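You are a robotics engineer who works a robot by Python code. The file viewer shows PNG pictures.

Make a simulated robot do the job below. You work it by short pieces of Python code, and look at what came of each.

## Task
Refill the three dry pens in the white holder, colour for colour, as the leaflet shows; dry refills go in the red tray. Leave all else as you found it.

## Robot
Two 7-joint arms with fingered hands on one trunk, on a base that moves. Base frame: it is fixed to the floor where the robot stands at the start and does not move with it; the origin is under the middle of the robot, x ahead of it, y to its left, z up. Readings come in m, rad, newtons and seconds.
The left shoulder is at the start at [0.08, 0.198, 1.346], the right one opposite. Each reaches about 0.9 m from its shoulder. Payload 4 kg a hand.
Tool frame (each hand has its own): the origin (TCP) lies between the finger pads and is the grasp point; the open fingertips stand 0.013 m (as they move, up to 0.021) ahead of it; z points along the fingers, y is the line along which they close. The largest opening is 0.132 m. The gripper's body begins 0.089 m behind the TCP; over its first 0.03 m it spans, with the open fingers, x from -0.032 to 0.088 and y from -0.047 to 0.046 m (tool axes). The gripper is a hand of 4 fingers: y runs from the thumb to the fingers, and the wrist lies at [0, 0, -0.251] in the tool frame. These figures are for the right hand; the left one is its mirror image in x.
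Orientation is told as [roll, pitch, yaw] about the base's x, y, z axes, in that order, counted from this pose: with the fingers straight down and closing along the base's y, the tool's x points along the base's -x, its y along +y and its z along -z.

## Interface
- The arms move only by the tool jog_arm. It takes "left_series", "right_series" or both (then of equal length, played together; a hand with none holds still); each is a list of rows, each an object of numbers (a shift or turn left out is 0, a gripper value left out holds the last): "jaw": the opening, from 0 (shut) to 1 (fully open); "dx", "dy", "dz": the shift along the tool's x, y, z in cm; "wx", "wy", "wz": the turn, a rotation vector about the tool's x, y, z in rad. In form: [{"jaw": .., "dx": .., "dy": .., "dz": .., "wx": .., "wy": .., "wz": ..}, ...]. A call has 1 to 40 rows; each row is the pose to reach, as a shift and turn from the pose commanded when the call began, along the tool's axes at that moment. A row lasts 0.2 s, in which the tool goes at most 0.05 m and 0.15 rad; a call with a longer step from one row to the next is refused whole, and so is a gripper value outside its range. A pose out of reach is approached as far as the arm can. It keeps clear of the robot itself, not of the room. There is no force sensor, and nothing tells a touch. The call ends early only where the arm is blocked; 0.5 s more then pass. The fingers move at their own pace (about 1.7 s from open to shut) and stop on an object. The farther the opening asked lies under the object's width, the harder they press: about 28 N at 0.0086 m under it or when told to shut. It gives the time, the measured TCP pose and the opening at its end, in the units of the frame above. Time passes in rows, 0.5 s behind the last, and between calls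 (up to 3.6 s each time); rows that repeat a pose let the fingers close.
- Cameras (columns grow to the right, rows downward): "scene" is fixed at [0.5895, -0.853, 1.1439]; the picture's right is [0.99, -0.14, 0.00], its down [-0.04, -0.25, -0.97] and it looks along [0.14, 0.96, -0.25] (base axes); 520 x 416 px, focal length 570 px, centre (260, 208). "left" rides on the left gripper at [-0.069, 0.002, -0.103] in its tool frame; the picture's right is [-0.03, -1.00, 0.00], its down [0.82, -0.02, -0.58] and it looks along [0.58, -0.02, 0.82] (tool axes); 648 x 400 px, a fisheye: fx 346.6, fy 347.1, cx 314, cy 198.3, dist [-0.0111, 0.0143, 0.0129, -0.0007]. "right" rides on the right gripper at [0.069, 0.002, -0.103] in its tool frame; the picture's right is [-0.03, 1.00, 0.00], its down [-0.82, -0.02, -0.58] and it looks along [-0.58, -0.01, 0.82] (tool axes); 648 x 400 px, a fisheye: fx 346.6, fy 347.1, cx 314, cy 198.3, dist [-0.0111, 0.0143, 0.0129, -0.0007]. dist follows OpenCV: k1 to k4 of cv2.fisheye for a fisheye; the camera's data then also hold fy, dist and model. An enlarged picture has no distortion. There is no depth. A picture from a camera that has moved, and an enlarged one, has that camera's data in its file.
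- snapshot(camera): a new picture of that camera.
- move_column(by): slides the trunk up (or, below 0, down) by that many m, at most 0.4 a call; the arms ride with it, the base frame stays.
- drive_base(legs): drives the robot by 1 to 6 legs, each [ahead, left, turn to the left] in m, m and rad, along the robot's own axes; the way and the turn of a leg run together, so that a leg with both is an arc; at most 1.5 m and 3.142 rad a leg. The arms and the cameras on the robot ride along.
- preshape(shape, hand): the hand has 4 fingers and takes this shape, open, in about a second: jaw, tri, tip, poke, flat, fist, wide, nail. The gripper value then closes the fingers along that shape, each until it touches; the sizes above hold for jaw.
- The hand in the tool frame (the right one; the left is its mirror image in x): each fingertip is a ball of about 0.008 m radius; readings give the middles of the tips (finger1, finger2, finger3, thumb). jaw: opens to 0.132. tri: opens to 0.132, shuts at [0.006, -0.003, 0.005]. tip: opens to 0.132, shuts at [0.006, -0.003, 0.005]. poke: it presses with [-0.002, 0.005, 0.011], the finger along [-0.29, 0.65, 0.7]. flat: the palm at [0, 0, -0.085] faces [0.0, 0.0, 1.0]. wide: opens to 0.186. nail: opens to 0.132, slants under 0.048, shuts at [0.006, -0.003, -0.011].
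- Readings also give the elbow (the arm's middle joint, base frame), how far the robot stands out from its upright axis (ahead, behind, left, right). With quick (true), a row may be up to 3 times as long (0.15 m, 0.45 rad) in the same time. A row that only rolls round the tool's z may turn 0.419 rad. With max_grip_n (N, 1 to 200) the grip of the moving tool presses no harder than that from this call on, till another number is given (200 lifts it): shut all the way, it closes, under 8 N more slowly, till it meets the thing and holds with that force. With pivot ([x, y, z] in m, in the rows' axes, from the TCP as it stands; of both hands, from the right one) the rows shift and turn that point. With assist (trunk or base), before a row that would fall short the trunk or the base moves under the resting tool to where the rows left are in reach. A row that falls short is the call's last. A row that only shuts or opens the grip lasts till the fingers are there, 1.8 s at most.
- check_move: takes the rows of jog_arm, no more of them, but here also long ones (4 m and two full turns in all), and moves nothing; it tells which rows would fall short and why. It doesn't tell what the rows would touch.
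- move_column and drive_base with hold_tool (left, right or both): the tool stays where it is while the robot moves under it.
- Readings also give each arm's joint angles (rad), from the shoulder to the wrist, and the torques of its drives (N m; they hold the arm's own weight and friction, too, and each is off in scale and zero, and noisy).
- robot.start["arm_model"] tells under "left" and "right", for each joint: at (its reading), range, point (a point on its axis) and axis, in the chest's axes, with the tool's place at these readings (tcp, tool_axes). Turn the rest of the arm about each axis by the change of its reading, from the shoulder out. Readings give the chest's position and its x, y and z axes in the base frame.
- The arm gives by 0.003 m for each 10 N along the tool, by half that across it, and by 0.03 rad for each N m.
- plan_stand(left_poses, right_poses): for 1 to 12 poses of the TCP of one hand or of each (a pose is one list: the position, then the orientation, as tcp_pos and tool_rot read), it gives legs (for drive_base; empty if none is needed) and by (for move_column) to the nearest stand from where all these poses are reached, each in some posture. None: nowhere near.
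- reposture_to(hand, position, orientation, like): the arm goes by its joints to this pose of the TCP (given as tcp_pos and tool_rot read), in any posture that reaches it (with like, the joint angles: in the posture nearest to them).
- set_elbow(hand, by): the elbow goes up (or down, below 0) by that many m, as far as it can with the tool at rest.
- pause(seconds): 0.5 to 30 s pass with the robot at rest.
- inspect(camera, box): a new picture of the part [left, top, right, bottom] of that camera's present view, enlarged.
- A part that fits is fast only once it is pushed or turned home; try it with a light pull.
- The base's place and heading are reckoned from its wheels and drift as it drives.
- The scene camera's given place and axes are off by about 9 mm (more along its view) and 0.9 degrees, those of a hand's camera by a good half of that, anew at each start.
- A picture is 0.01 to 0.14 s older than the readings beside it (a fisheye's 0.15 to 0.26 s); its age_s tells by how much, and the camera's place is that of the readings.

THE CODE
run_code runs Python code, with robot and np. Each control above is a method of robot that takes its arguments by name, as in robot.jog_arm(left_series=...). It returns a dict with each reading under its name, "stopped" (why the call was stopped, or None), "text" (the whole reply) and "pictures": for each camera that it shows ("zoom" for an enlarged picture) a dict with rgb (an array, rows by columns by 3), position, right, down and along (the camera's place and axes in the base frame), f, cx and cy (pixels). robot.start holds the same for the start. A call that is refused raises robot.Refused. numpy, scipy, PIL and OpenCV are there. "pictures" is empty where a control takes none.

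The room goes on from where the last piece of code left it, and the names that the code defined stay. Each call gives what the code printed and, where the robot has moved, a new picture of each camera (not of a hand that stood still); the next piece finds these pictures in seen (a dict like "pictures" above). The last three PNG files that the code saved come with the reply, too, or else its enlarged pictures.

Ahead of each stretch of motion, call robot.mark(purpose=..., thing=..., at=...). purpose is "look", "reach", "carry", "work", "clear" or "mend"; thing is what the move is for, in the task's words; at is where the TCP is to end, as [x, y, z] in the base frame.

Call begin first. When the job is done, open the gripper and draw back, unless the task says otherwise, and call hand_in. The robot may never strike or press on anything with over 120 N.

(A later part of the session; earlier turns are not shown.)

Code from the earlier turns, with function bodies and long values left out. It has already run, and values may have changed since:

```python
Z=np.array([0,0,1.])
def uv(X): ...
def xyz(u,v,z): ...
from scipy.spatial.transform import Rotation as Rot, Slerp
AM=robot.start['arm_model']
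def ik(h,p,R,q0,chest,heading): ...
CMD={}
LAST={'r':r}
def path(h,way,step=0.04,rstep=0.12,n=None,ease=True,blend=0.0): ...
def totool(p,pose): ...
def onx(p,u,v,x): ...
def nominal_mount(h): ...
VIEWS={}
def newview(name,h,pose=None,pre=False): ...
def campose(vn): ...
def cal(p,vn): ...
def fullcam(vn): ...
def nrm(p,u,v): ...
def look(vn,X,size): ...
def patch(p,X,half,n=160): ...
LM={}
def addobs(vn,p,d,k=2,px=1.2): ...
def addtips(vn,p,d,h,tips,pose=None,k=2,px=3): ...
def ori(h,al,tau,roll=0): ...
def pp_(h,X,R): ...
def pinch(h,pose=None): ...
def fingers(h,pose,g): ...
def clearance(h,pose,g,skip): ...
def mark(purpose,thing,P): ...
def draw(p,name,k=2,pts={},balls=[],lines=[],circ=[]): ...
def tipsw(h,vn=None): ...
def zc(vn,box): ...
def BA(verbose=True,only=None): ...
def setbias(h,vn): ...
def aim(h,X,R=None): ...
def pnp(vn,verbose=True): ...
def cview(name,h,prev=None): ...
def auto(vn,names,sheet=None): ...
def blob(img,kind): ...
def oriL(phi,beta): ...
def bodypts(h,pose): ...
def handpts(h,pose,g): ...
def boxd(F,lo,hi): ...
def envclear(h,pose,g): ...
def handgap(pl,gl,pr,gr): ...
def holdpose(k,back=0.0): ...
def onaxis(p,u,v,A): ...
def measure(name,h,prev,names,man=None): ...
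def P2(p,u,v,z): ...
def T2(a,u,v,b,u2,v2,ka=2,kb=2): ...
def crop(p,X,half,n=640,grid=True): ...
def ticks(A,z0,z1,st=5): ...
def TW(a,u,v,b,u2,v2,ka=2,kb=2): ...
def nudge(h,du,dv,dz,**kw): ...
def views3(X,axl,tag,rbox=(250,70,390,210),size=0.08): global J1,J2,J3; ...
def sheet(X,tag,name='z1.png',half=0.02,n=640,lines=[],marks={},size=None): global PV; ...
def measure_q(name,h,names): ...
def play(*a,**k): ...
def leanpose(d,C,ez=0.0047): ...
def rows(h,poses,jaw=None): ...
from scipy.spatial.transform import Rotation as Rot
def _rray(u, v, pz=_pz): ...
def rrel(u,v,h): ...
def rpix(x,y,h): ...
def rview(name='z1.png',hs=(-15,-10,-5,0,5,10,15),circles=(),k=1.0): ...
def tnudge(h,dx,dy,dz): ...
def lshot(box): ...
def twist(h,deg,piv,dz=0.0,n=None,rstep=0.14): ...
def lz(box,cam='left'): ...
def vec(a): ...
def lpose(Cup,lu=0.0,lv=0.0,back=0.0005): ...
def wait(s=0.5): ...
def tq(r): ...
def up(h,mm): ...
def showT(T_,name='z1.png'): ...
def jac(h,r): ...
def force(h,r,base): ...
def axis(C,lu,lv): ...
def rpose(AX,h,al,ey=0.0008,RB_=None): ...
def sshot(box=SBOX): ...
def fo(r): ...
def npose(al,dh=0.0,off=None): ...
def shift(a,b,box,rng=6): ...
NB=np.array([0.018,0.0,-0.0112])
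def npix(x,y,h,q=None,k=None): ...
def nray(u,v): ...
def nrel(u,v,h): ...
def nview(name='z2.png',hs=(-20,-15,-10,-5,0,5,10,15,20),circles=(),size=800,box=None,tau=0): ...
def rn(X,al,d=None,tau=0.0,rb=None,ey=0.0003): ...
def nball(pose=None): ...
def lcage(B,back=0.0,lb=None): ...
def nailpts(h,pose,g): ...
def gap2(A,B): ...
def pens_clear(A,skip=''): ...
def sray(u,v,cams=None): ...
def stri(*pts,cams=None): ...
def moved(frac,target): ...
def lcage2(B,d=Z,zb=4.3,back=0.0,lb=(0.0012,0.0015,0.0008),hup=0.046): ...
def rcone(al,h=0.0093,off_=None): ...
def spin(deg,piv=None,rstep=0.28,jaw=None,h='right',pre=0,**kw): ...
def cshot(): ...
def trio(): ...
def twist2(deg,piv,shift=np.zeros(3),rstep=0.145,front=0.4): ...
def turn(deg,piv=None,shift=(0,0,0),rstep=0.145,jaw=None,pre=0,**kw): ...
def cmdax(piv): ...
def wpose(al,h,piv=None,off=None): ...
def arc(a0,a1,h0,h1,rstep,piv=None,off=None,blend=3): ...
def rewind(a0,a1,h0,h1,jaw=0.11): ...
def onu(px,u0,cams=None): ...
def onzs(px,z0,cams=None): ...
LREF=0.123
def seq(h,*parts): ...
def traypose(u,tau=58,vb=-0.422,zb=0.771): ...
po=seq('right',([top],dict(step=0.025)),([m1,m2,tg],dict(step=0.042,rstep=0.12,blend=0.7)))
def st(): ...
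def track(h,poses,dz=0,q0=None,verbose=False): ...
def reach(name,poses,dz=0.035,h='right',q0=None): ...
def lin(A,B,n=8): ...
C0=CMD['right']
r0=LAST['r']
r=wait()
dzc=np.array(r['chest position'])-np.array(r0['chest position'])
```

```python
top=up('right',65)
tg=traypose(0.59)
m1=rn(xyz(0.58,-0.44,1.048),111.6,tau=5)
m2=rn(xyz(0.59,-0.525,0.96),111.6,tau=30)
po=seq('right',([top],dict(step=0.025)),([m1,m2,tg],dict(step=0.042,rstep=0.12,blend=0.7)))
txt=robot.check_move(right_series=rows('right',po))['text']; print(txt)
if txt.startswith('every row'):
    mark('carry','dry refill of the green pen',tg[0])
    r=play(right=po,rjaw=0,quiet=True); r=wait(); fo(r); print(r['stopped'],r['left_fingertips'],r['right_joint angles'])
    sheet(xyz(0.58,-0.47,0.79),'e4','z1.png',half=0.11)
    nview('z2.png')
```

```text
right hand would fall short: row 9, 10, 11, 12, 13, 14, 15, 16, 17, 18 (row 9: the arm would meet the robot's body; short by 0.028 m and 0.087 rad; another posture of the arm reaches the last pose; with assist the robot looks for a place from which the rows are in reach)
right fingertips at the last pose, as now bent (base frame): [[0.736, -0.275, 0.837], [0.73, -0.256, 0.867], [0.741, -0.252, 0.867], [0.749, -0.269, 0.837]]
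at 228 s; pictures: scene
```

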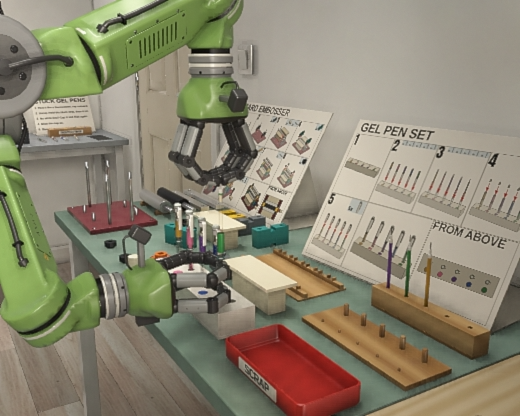

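```python
def ok(h,po): 
    t=robot.check_move(**{h+'_series':rows(h,po)})['text']; return t.split('\n')[0][:230]
def traypose(u,tau=58,vb=-0.422,zb=0.771,al=111.6):
    R=ori('right',al,tau); return rn(xyz(u,vb,zb)-R[:,2]*LREF,al,tau=tau)
cands={}
for nm,(al,ub,u1,z1,t1,u2,v2,z2,t2) in dict(a=(111.6,0.59,0.61,1.046,5,0.62,-0.50,0.95,25),b=(100,0.605,0.61,1.046,5,0.61,-0.50,0.94,25),c=(111.6,0.59,0.62,1.04,0,0.61,-0.48,0.93,15),d=(95,0.607,0.62,1.046,8,0.60,-0.49,0.93,25)).items():
    tg=traypose(ub,al=al,tau=55)
    m1=rn(xyz(u1,-0.41,z1),(al+111.6)/2,tau=t1); m2=rn(xyz(u2,v2,z2),al,tau=t2)
    po=seq('right',([top],dict(step=0.025)),([m1,m2,tg],dict(step=0.042,rstep=0.12,blend=0.7)))
    cands[nm]=po; print(nm,len(po),ok('right',po))
for P,R in cands['a']: print(uv(P+R@NB).round(3),uv(P+R@(NB+[0,0,LREF])).round(3))
```

```text
a 16 every row is in reach
b 17 every row is in reach
c 18 every row is in reach
d 17 right hand would fall short: row 16, 17 (row 16: joint 5 at its end (1 is at the shoulder); short by 0.007 m and 0.035 rad; another posture of the arm reaches the last pose; with assist the robot looks for a place from which the r
[ 0.569 -0.325  0.998] [ 0.569 -0.325  0.875]
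[ 0.569 -0.325  1.019] [ 0.569 -0.325  0.896]
[ 0.569 -0.325  1.039] [ 0.569 -0.325  0.916]
[ 0.569 -0.325  1.051] [ 0.569 -0.325  0.928]
[ 0.573 -0.333  1.051] [ 0.573 -0.332  0.928]
[ 0.585 -0.357  1.049] [ 0.585 -0.353  0.926]
[ 0.603 -0.393  1.046] [ 0.603 -0.384  0.923]
[ 0.613 -0.426  1.027] [ 0.613 -0.407  0.906]
[ 0.617 -0.456  0.996] [ 0.617 -0.424  0.877]
[ 0.62  -0.485  0.964] [ 0.62  -0.439  0.85 ]
[ 0.617 -0.502  0.936] [ 0.617 -0.442  0.828]
[ 0.611 -0.508  0.911] [ 0.611 -0.436  0.811]
[ 0.604 -0.513  0.886] [ 0.604 -0.43   0.796]
[ 0.597 -0.518  0.862] [ 0.597 -0.424  0.782]
[ 0.593 -0.521  0.847] [ 0.593 -0.422  0.774]
[ 0.591 -0.522  0.842] [ 0.591 -0.421  0.771]
at 228 s; pictures: scene
```

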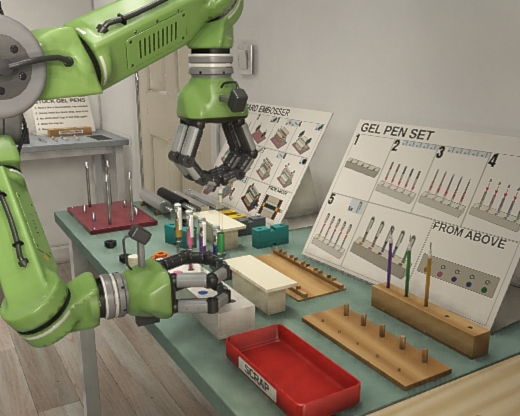

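```python
po=cands['a']; po=po[:4]+[po[3]]+po[4:]
mark('carry','dry refill of the green pen',po[-1][0])
r=play(right=po,rjaw=0,quiet=True); r=wait(); fo(r); print(r['stopped'],r['left_fingertips'],r['right_joint angles'])
sheet(xyz(0.58,-0.47,0.79),'e4','z1.png',half=0.11)
nview('z2.png')
```

```text
232.2 L [ 0.4  0.4 -1.2] R [-0.1 -1.4  5.7] j7 0.22 gap 0.0 [0.0181, 0.0062, -0.0108] [0.0182, -0.0068, -0.0106]
None [[-0.0178, 0.0101, -0.0116], [0.0182, 0.0103, -0.0122], [0.0175, -0.0092, -0.0123], [-0.0186, -0.0105, -0.012]] [0.775, 0.148, 0.665, 0.41, 2.827, 2.487, -1.77]
at 232 s; pictures: scene, right, z1.png, z2.png
```

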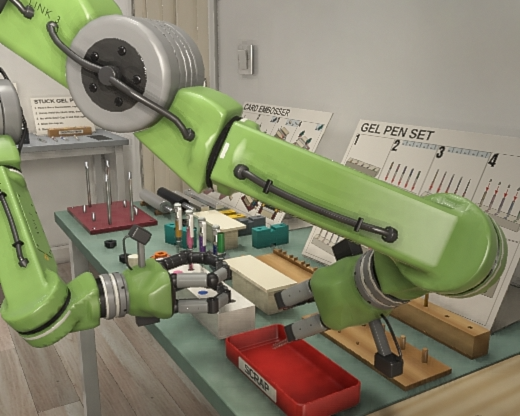

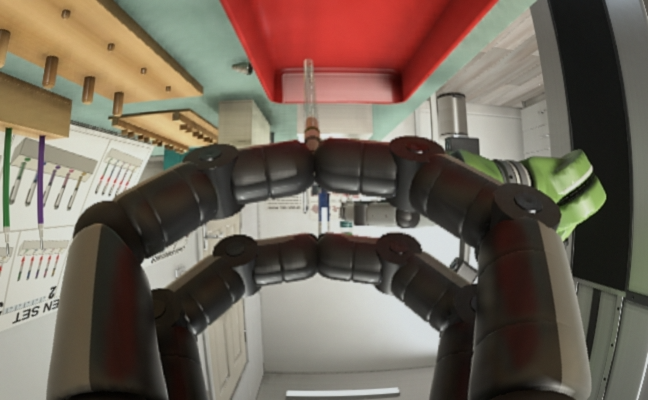

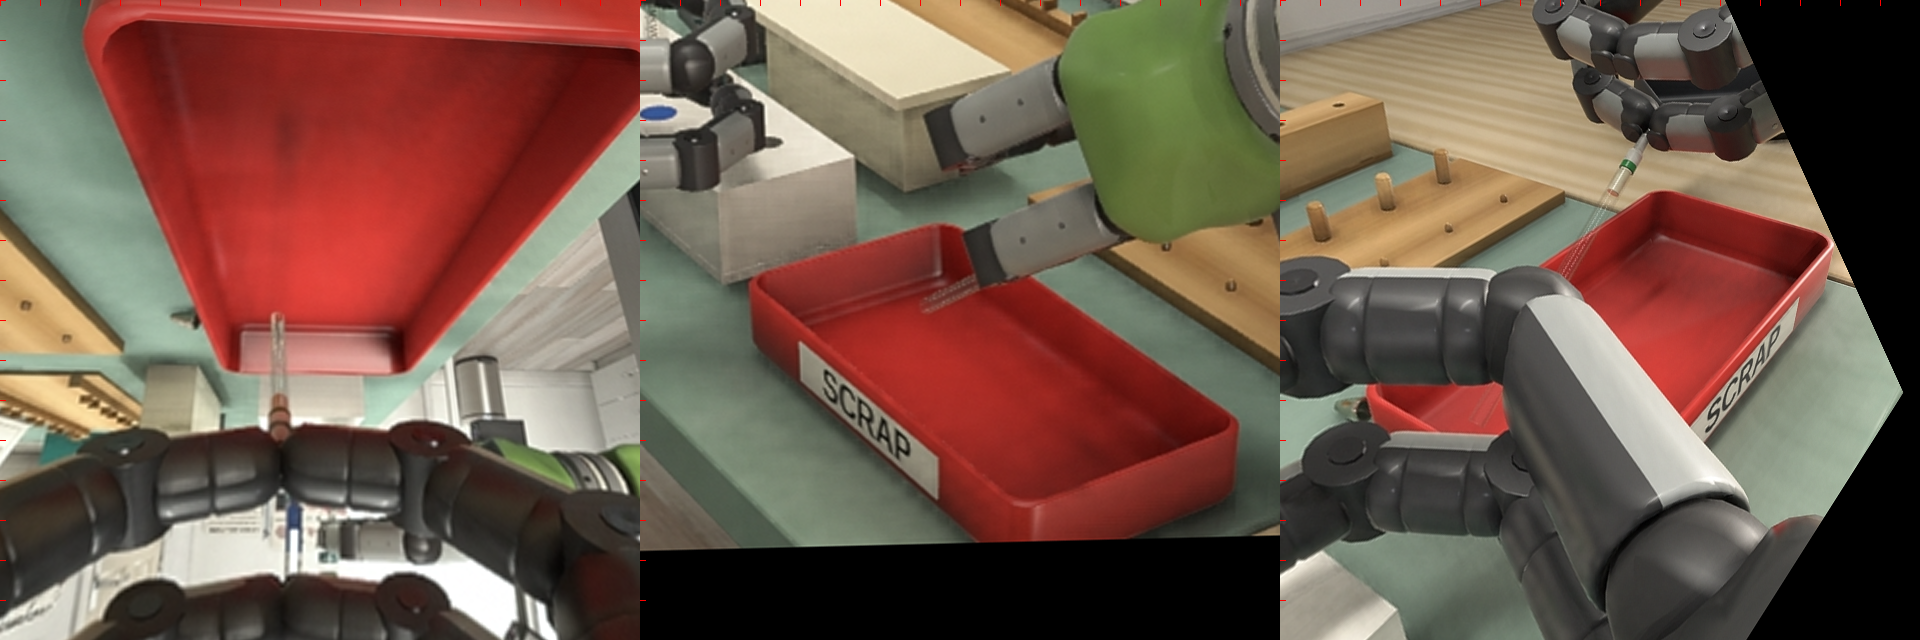

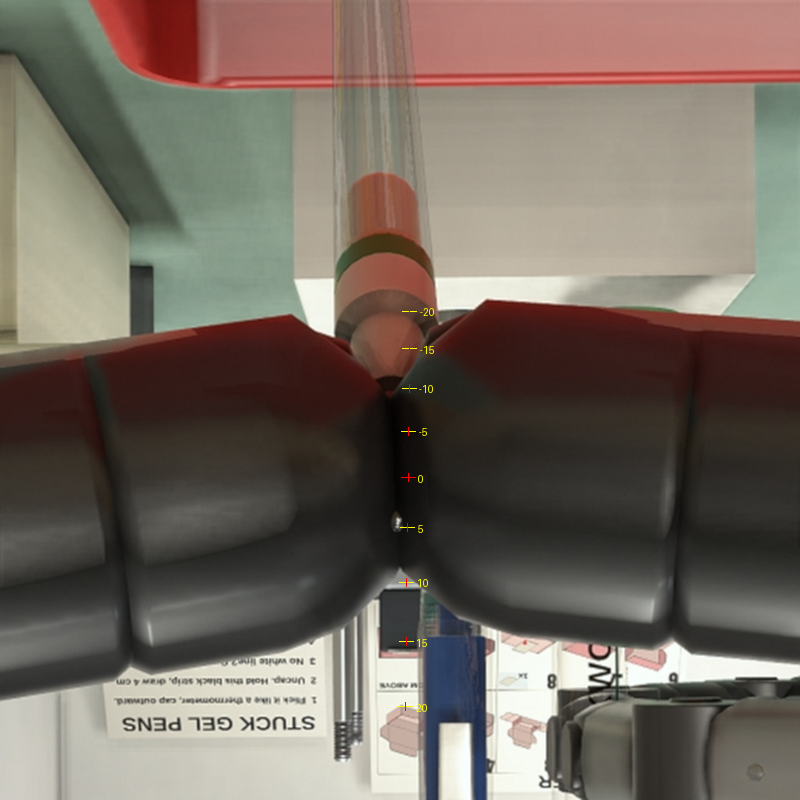

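```python
print({k:np.round(uv(LM[k]),4) for k in ['Bb','Bg','Bk','Bp','By','FAb','FAg','FAk','FAp','rp','rg','ry','tp','tg','ty','r4','r5']})
mark('clear','dry refill of the green pen',CMD['right'][0])
r=play(right=[CMD['right']],rjaw=0.13,quiet=True); r=wait(); fo(r)
sheet(xyz(0.58,-0.47,0.79),'e5','z1.png',half=0.11)
sheet(LM['tg']-0.03*Z,'e6','z2.png',half=0.06)
```

```text
{'Bb': array([ 0.892 , -0.3253,  0.8105]), 'Bg': array([ 0.8925, -0.35  ,  0.8082]), 'Bk': array([ 0.8902, -0.2758,  0.8154]), 'Bp': array([ 0.891 , -0.3005,  0.813 ]), 'By': array([ 0.8891, -0.2512,  0.8179]), 'FAb': array([ 0.9077, -0.4784,  0.8139]), 'FAg': array([ 0.91  , -0.5045,  0.8139]), 'FAk': array([ 0.9029, -0.4262,  0.8139]), 'FAp': array([ 0.9053, -0.4522,  0.8139]), 'rp': array([ 0.8256, -0.3935,  0.7957]), 'rg': array([ 0.8255, -0.4332,  0.7957]), 'ry': array([ 0.8254, -0.473 ,  0.7956]), 'tp': array([ 0.8253, -0.3936,  0.8934]), 'tg': array([ 0.8254, -0.4332,  0.8933]), 'ty': array([ 0.8253, -0.4729,  0.893 ]), 'r4': array([ 0.825 , -0.5127,  0.7957]), 'r5': array([ 0.8248, -0.5522,  0.7957])}
234.1 L [ 0.1  0.4 -1.3] R [ 0.1 -1.9  5.8] j7 0.18 gap 0.0169 [0.0184, 0.0169, -0.0109] [0.018, -0.0168, -0.011]
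at 234 s; pictures: scene, right, z1.png, z2.png
```

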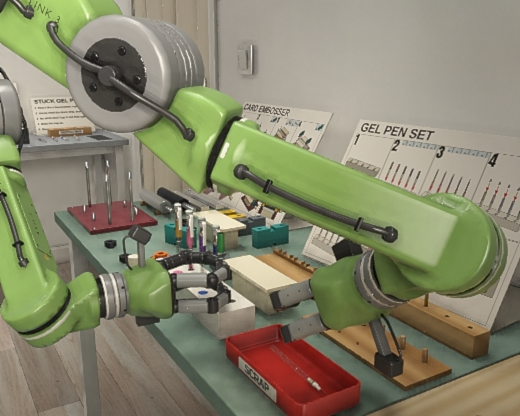

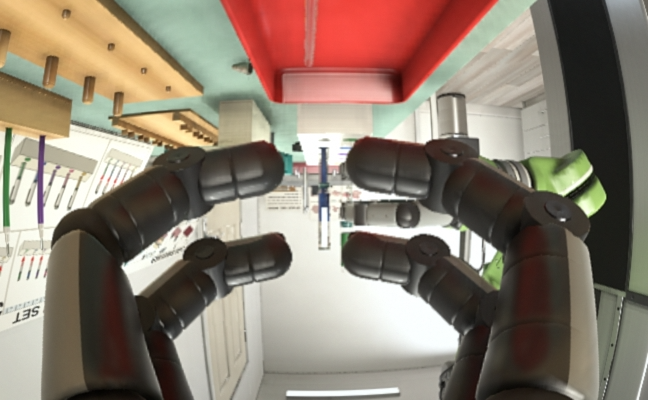

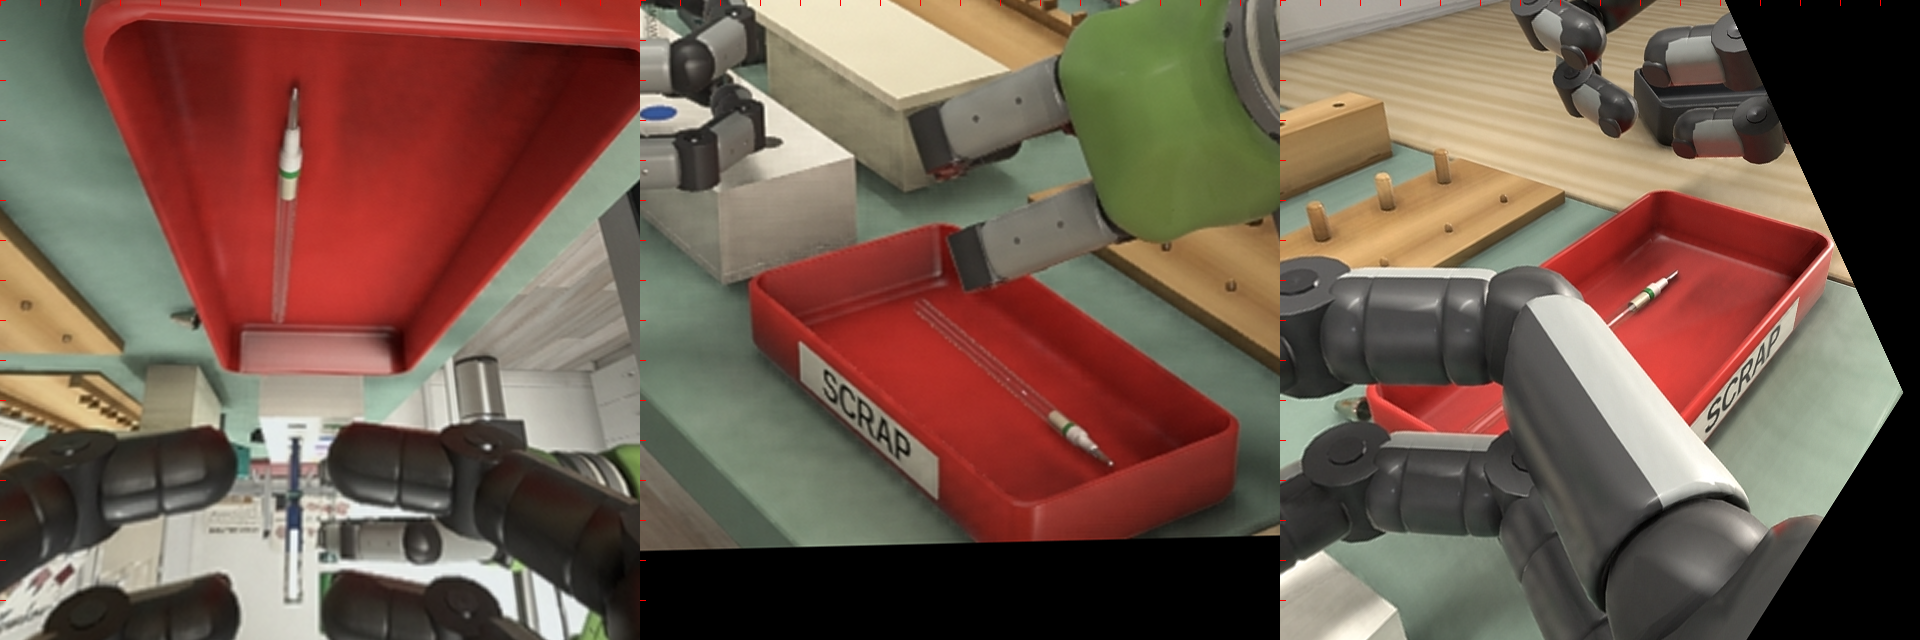

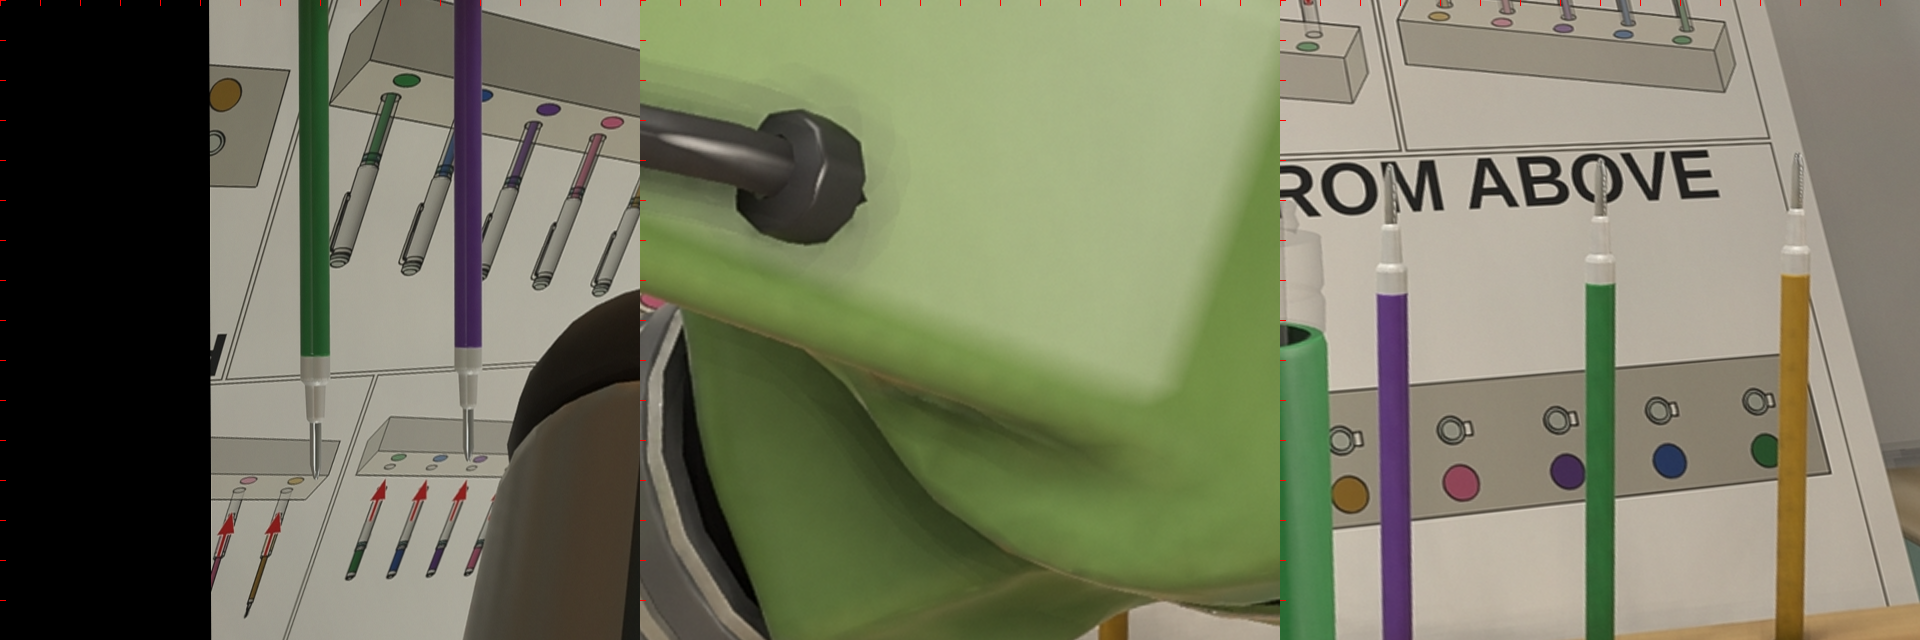

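```python
RBR=np.array([-0.0015,-0.0018,-0.0003])
ALR=48.6
hov=rn(xyz(0.8254,-0.4332,0.9035),ALR,rb=RBR)
m1=rn(xyz(0.64,-0.51,0.89),105,tau=38)
m2=rn(xyz(0.80,-0.445,0.935),55,tau=4)
m3=rn(xyz(0.8254,-0.4332,0.925),ALR,rb=RBR)
po=path('right',[m1,m2,m3,hov],step=0.04,rstep=0.125,blend=0.6)
txt=ok('right',po); print(len(po),txt)
if txt.startswith('every'):
    mark('reach','new green refill',hov[0]-0.0245*Z)
    r=play(right=po,rjaw=0.11,quiet=True); r=wait(); fo(r)
    nview('z2.png',hs=(-30,-25,-20,-15,-10,-5,0),circles=[(-21,1.7),(-27.8,2.6)])
    sheet(LM['tg']-0.005*Z,'f1','z1.png',half=0.03)
```

```text
16 every row is in reach
238.8 L [ 0.4  0.4 -1. ] R [ 0.3  0.2 11.3] j7 0.17 gap 0.015 [0.0178, 0.0153, -0.0106] [0.0182, -0.0151, -0.0107]
at 239 s; pictures: scene, right, z2.png, z1.png
```

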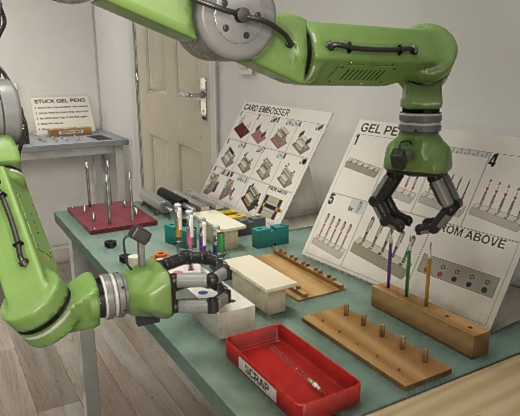

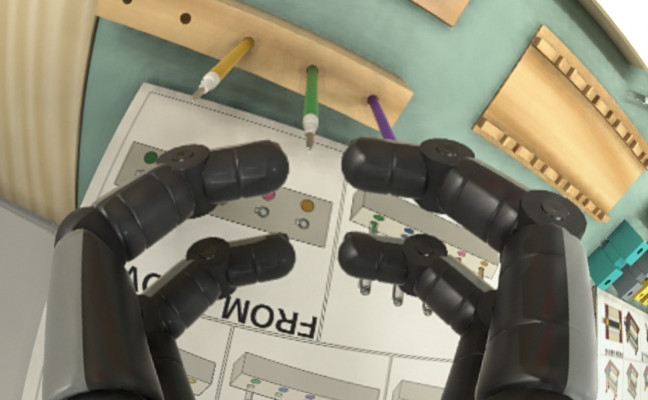

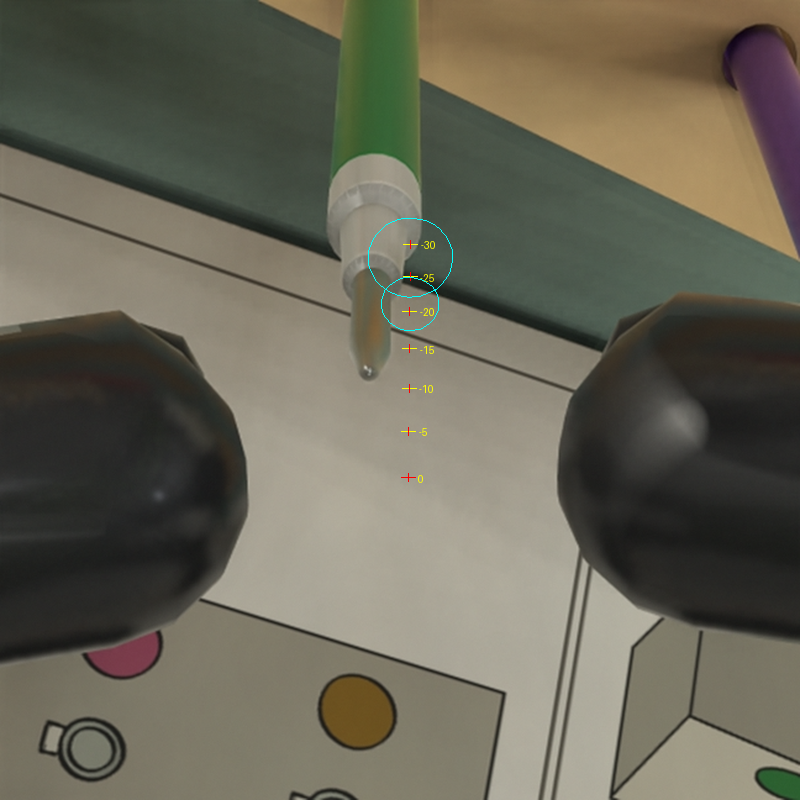

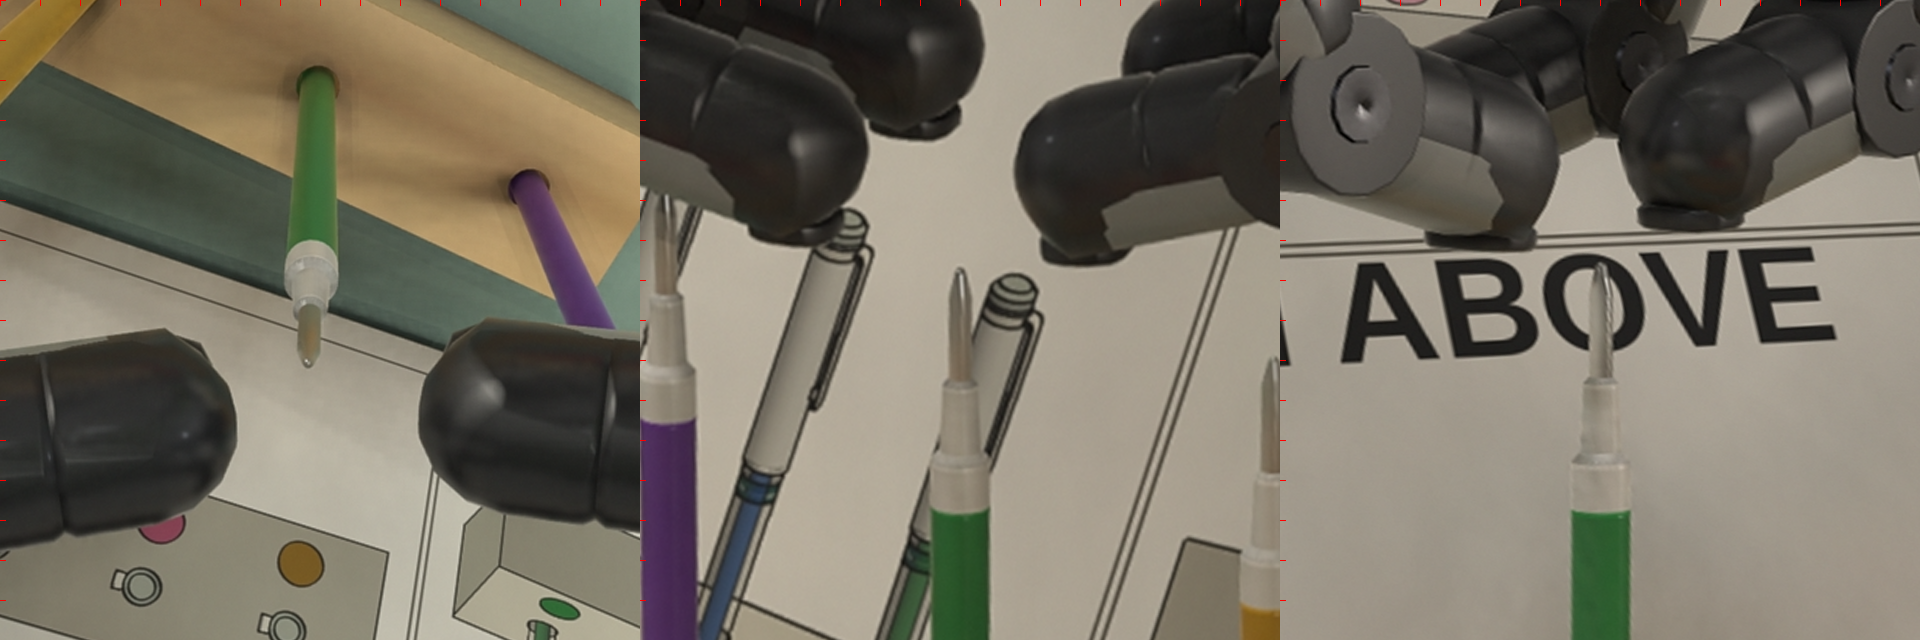

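```python
nview(None); print(nrel(372,278,-20.6),nrel(369,374,-10.3))
p1=tnudge('right',1.6,-1.9,5); p2=tnudge('right',1.6,-1.9,24.2)
po=path('right',[p1,p2],step=0.01)
r=play(right=po,rjaw=0.11,quiet=True); r=wait(); fo(r)
nview('z2.png',circles=[(3.6,1.6),(-3.8,2.6)])
sheet(LM['tg']-0.018*Z,'f2','z1.png',half=0.03)
```

```text
[ 1.9  -2.17] [ 0.78 -2.17]
240.4 L [ 0.1  0.2 -1. ] R [ 0.   0.  11.2] j7 0.21 gap 0.015 [0.0178, 0.0153, -0.0106] [0.0182, -0.0151, -0.0107]
at 240 s; pictures: scene, right, z2.png, z1.png
```

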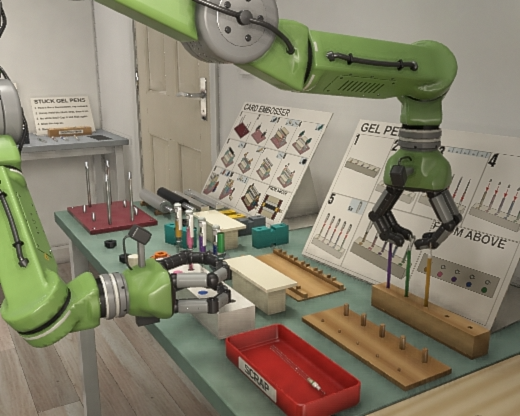

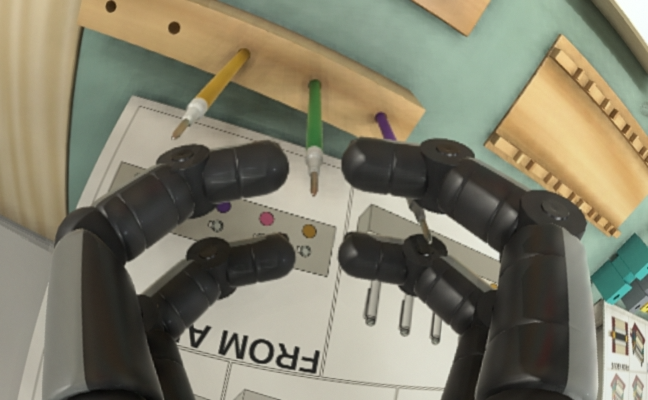

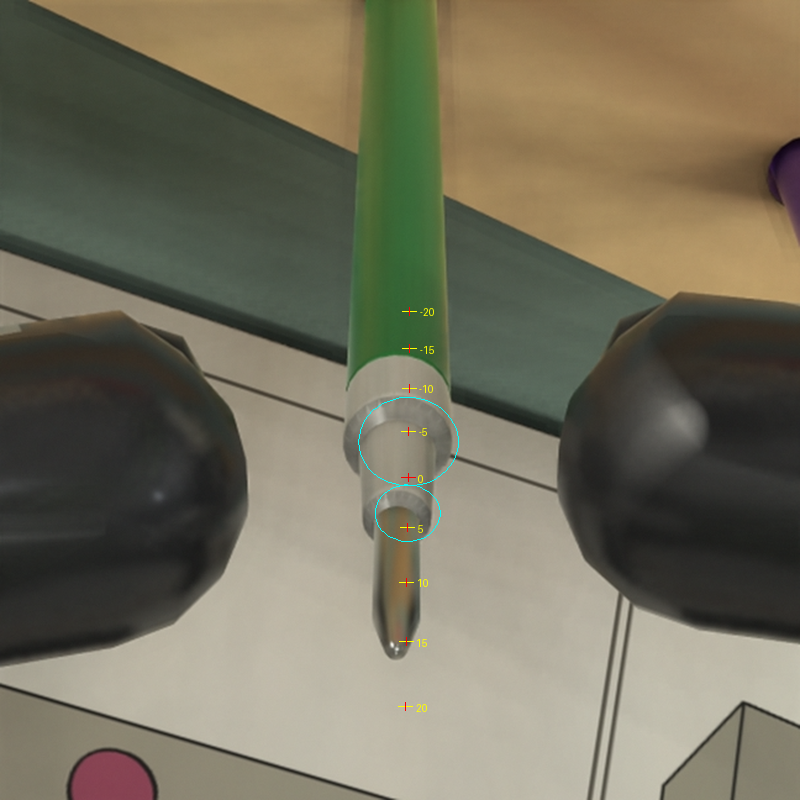

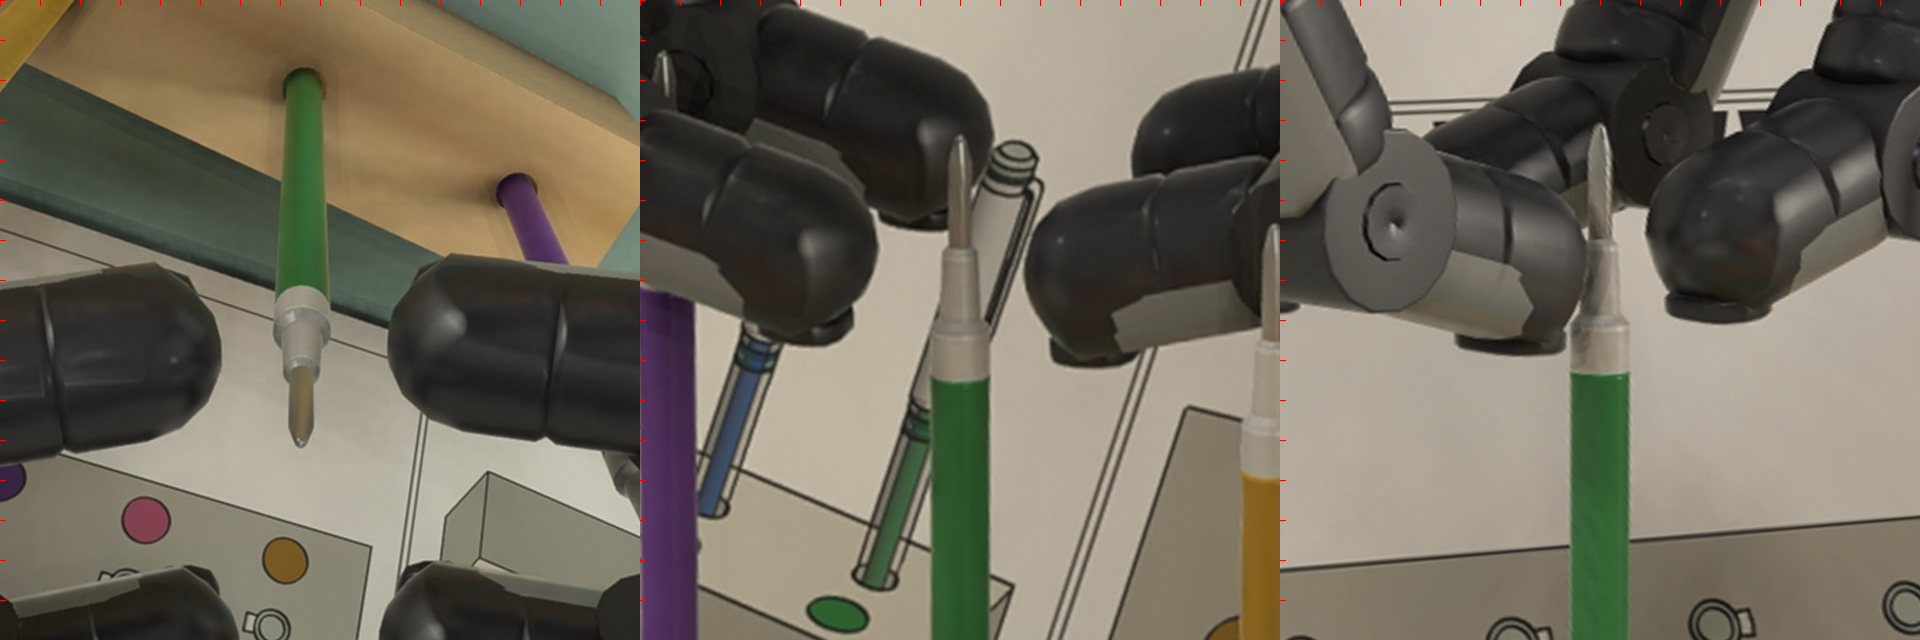

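```python
p1=tnudge('right',-1.3,-0.2,2.6)
r=play(right=[p1,p1,p1],rjaw=[0.11,0.11,0],max_grip_n=11,quiet=True); fo(r)
mark('carry','new green refill',rn(xyz(0.5677,-0.3277,0.925),ALR)[0])
po=path('right',[up('right',45)],step=0.015)
r=play(right=po,rjaw=0,quiet=True); r=wait(); fo(r)
nview('z2.png',circles=[(3.6,1.6),(-4.5,2.6)])
sheet(xyz(0.8254,-0.4332,0.87),'f3','z1.png',half=0.08)
sheet(xyz(0.8254,-0.4332,0.812),'f4','z3.png',half=0.015)
```

```text
242.4 L [ 0.2  0.6 -0.5] R [-0.1 -0.1 10.4] j7 0.17 gap 0.0 [0.0176, 0.0067, -0.0108] [0.0179, -0.0087, -0.011]
244.1 L [ 0.   0.4 -0.8] R [ 0.7  0.2 11. ] j7 0.24 gap 0.0 [0.0172, 0.0073, -0.01] [0.0186, -0.0078, -0.0098]
at 244 s; pictures: scene, right, z2.png, z1.png, z3.png
```

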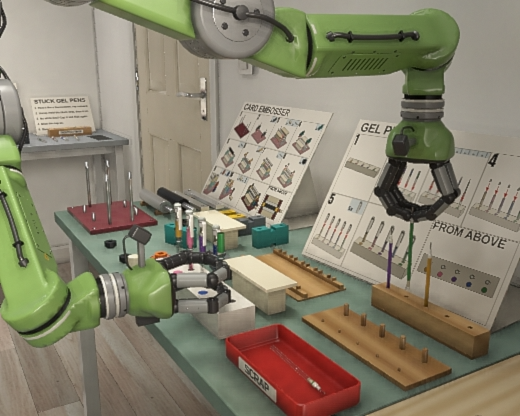

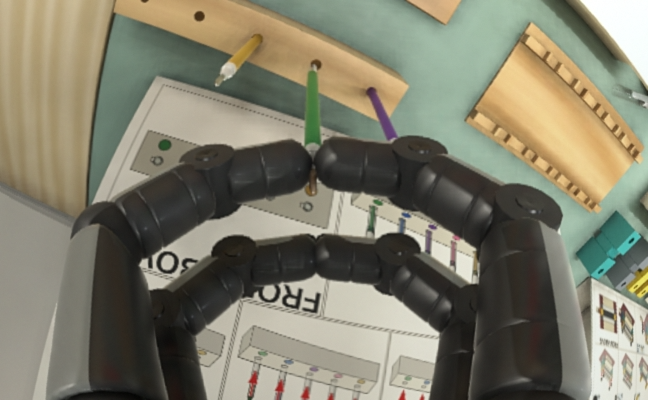

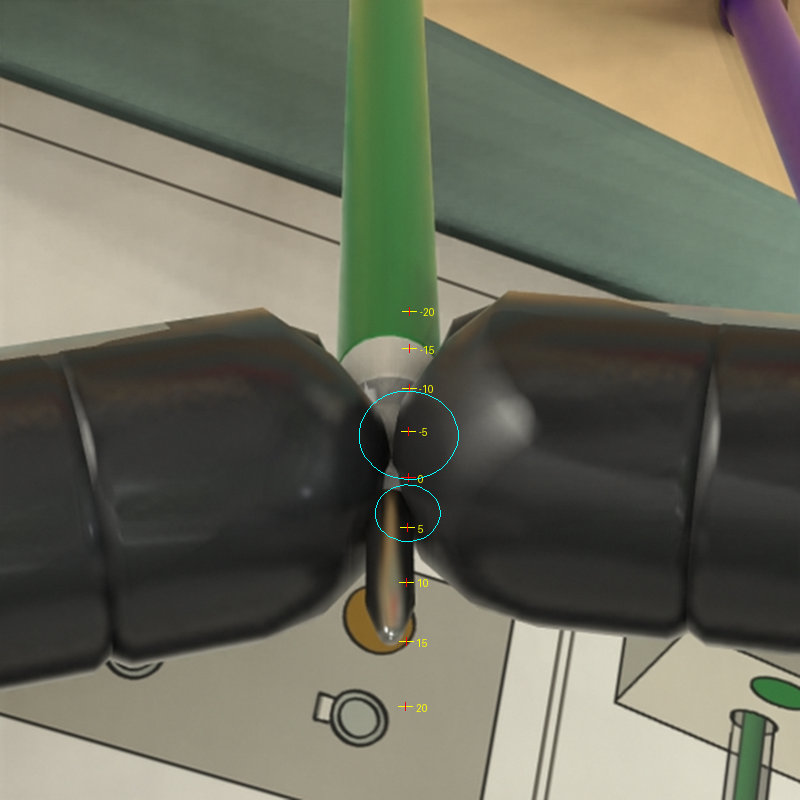

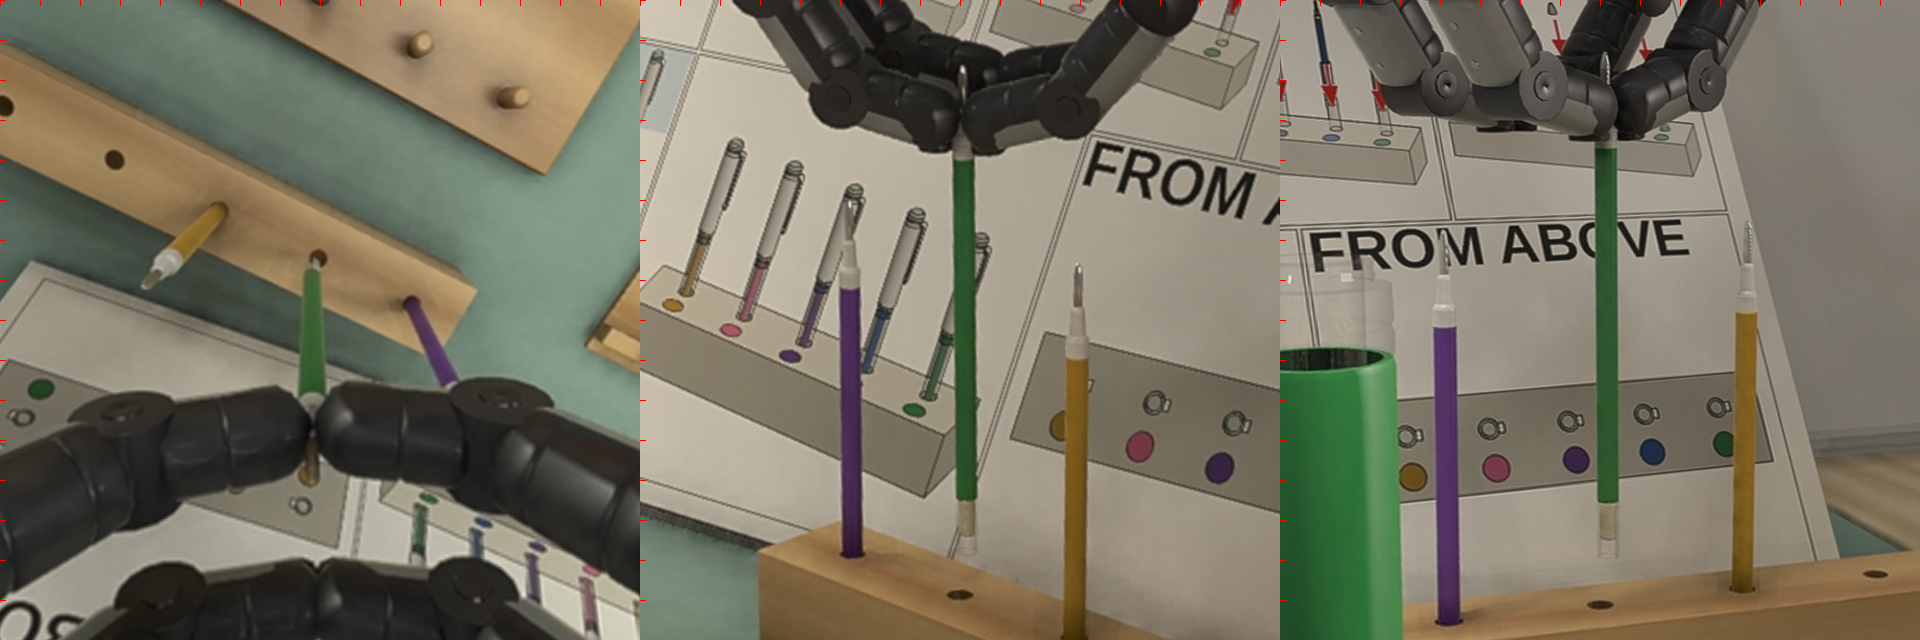

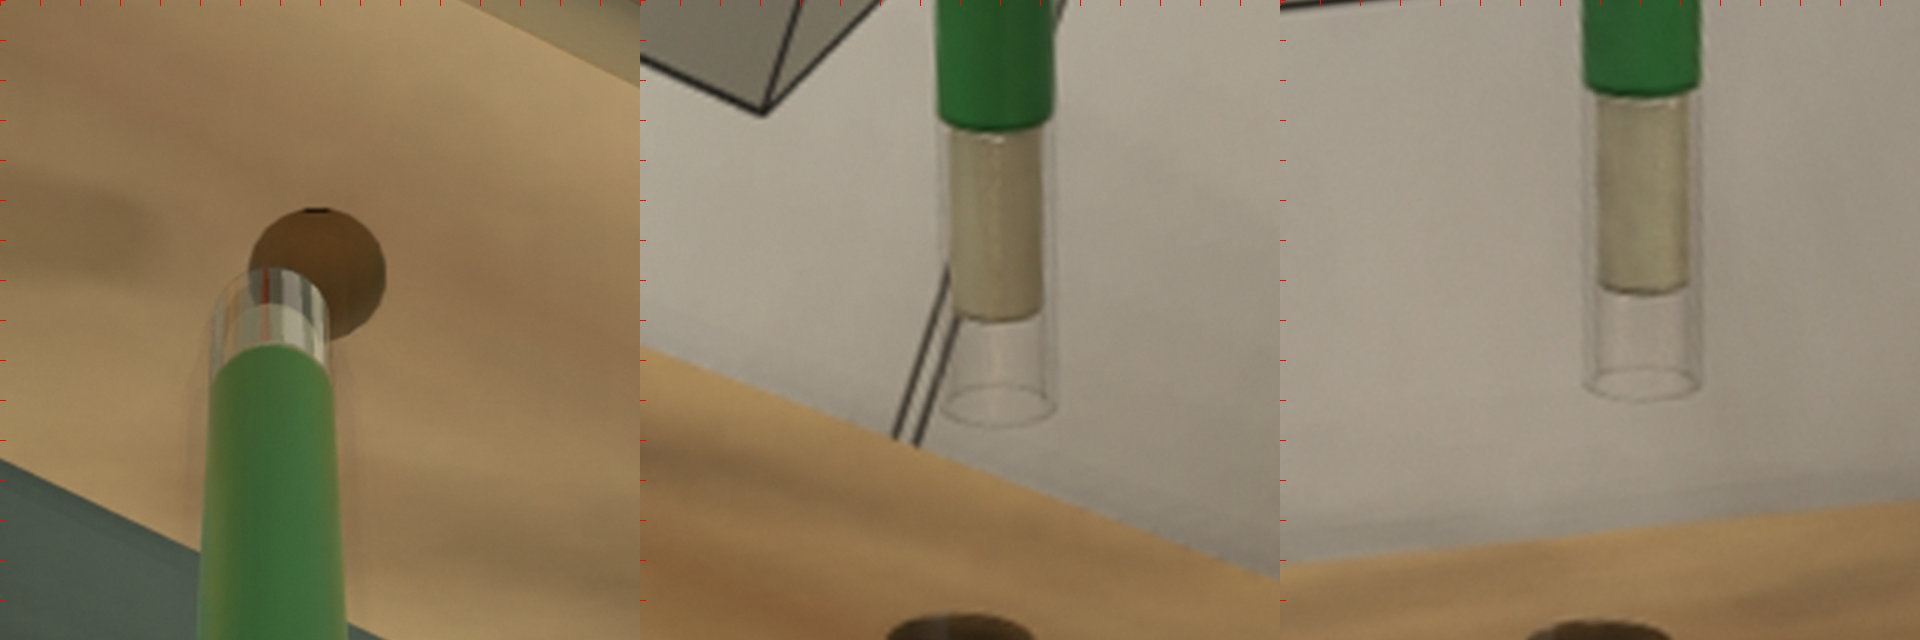

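```python
Xb=stri((998,406),(1642,383))
P,R=CMD['right']; FOOT=R.T@(Xb-P); print('foot in cmd tool frame',FOOT, 'rel NB',FOOT-NB)
MOUTH=xyz(0.5678,-0.3277,0.9165)
def footpose(X,R=None): 
    R=CMD['right'][1] if R is None else R; return (X-R@FOOT,R)
tg=footpose(MOUTH+0.005*Z)
po=path('right',[footpose(xyz(0.78,-0.42,0.86)),footpose(xyz(0.63,-0.352,0.932)),footpose(MOUTH+0.012*Z),tg],step=0.04,blend=0.5)
txt=ok('right',po); print(len(po),txt)
if txt.startswith('every'):
    r=play(right=po,rjaw=0,quiet=True); r=wait(); fo(r); print(r['right_joint angles'])
    sheet(MOUTH+0.003*Z,'f5','z1.png',half=0.012)
    sheet(MOUTH+0.03*Z,'f6','z2.png',half=0.12)
```

```text
uvz [ 0.8257 -0.4354  0.8084] res [0.2, 0.2]
foot in cmd tool frame [ 0.0206 -0.0006  0.1024] rel NB [ 0.0026 -0.0006  0.1136]
11 every row is in reach
247.2 L [-0.1  0.4 -0.2] R [-0.1 -0.3  1.1] j7 0.16 gap 0.0 [0.0172, 0.0073, -0.01] [0.0186, -0.0078, -0.0098]
[-0.248, -0.78, 1.529, 1.281, 1.962, 2.73, 0.15]
at 247 s; pictures: scene, right, z1.png, z2.png
```

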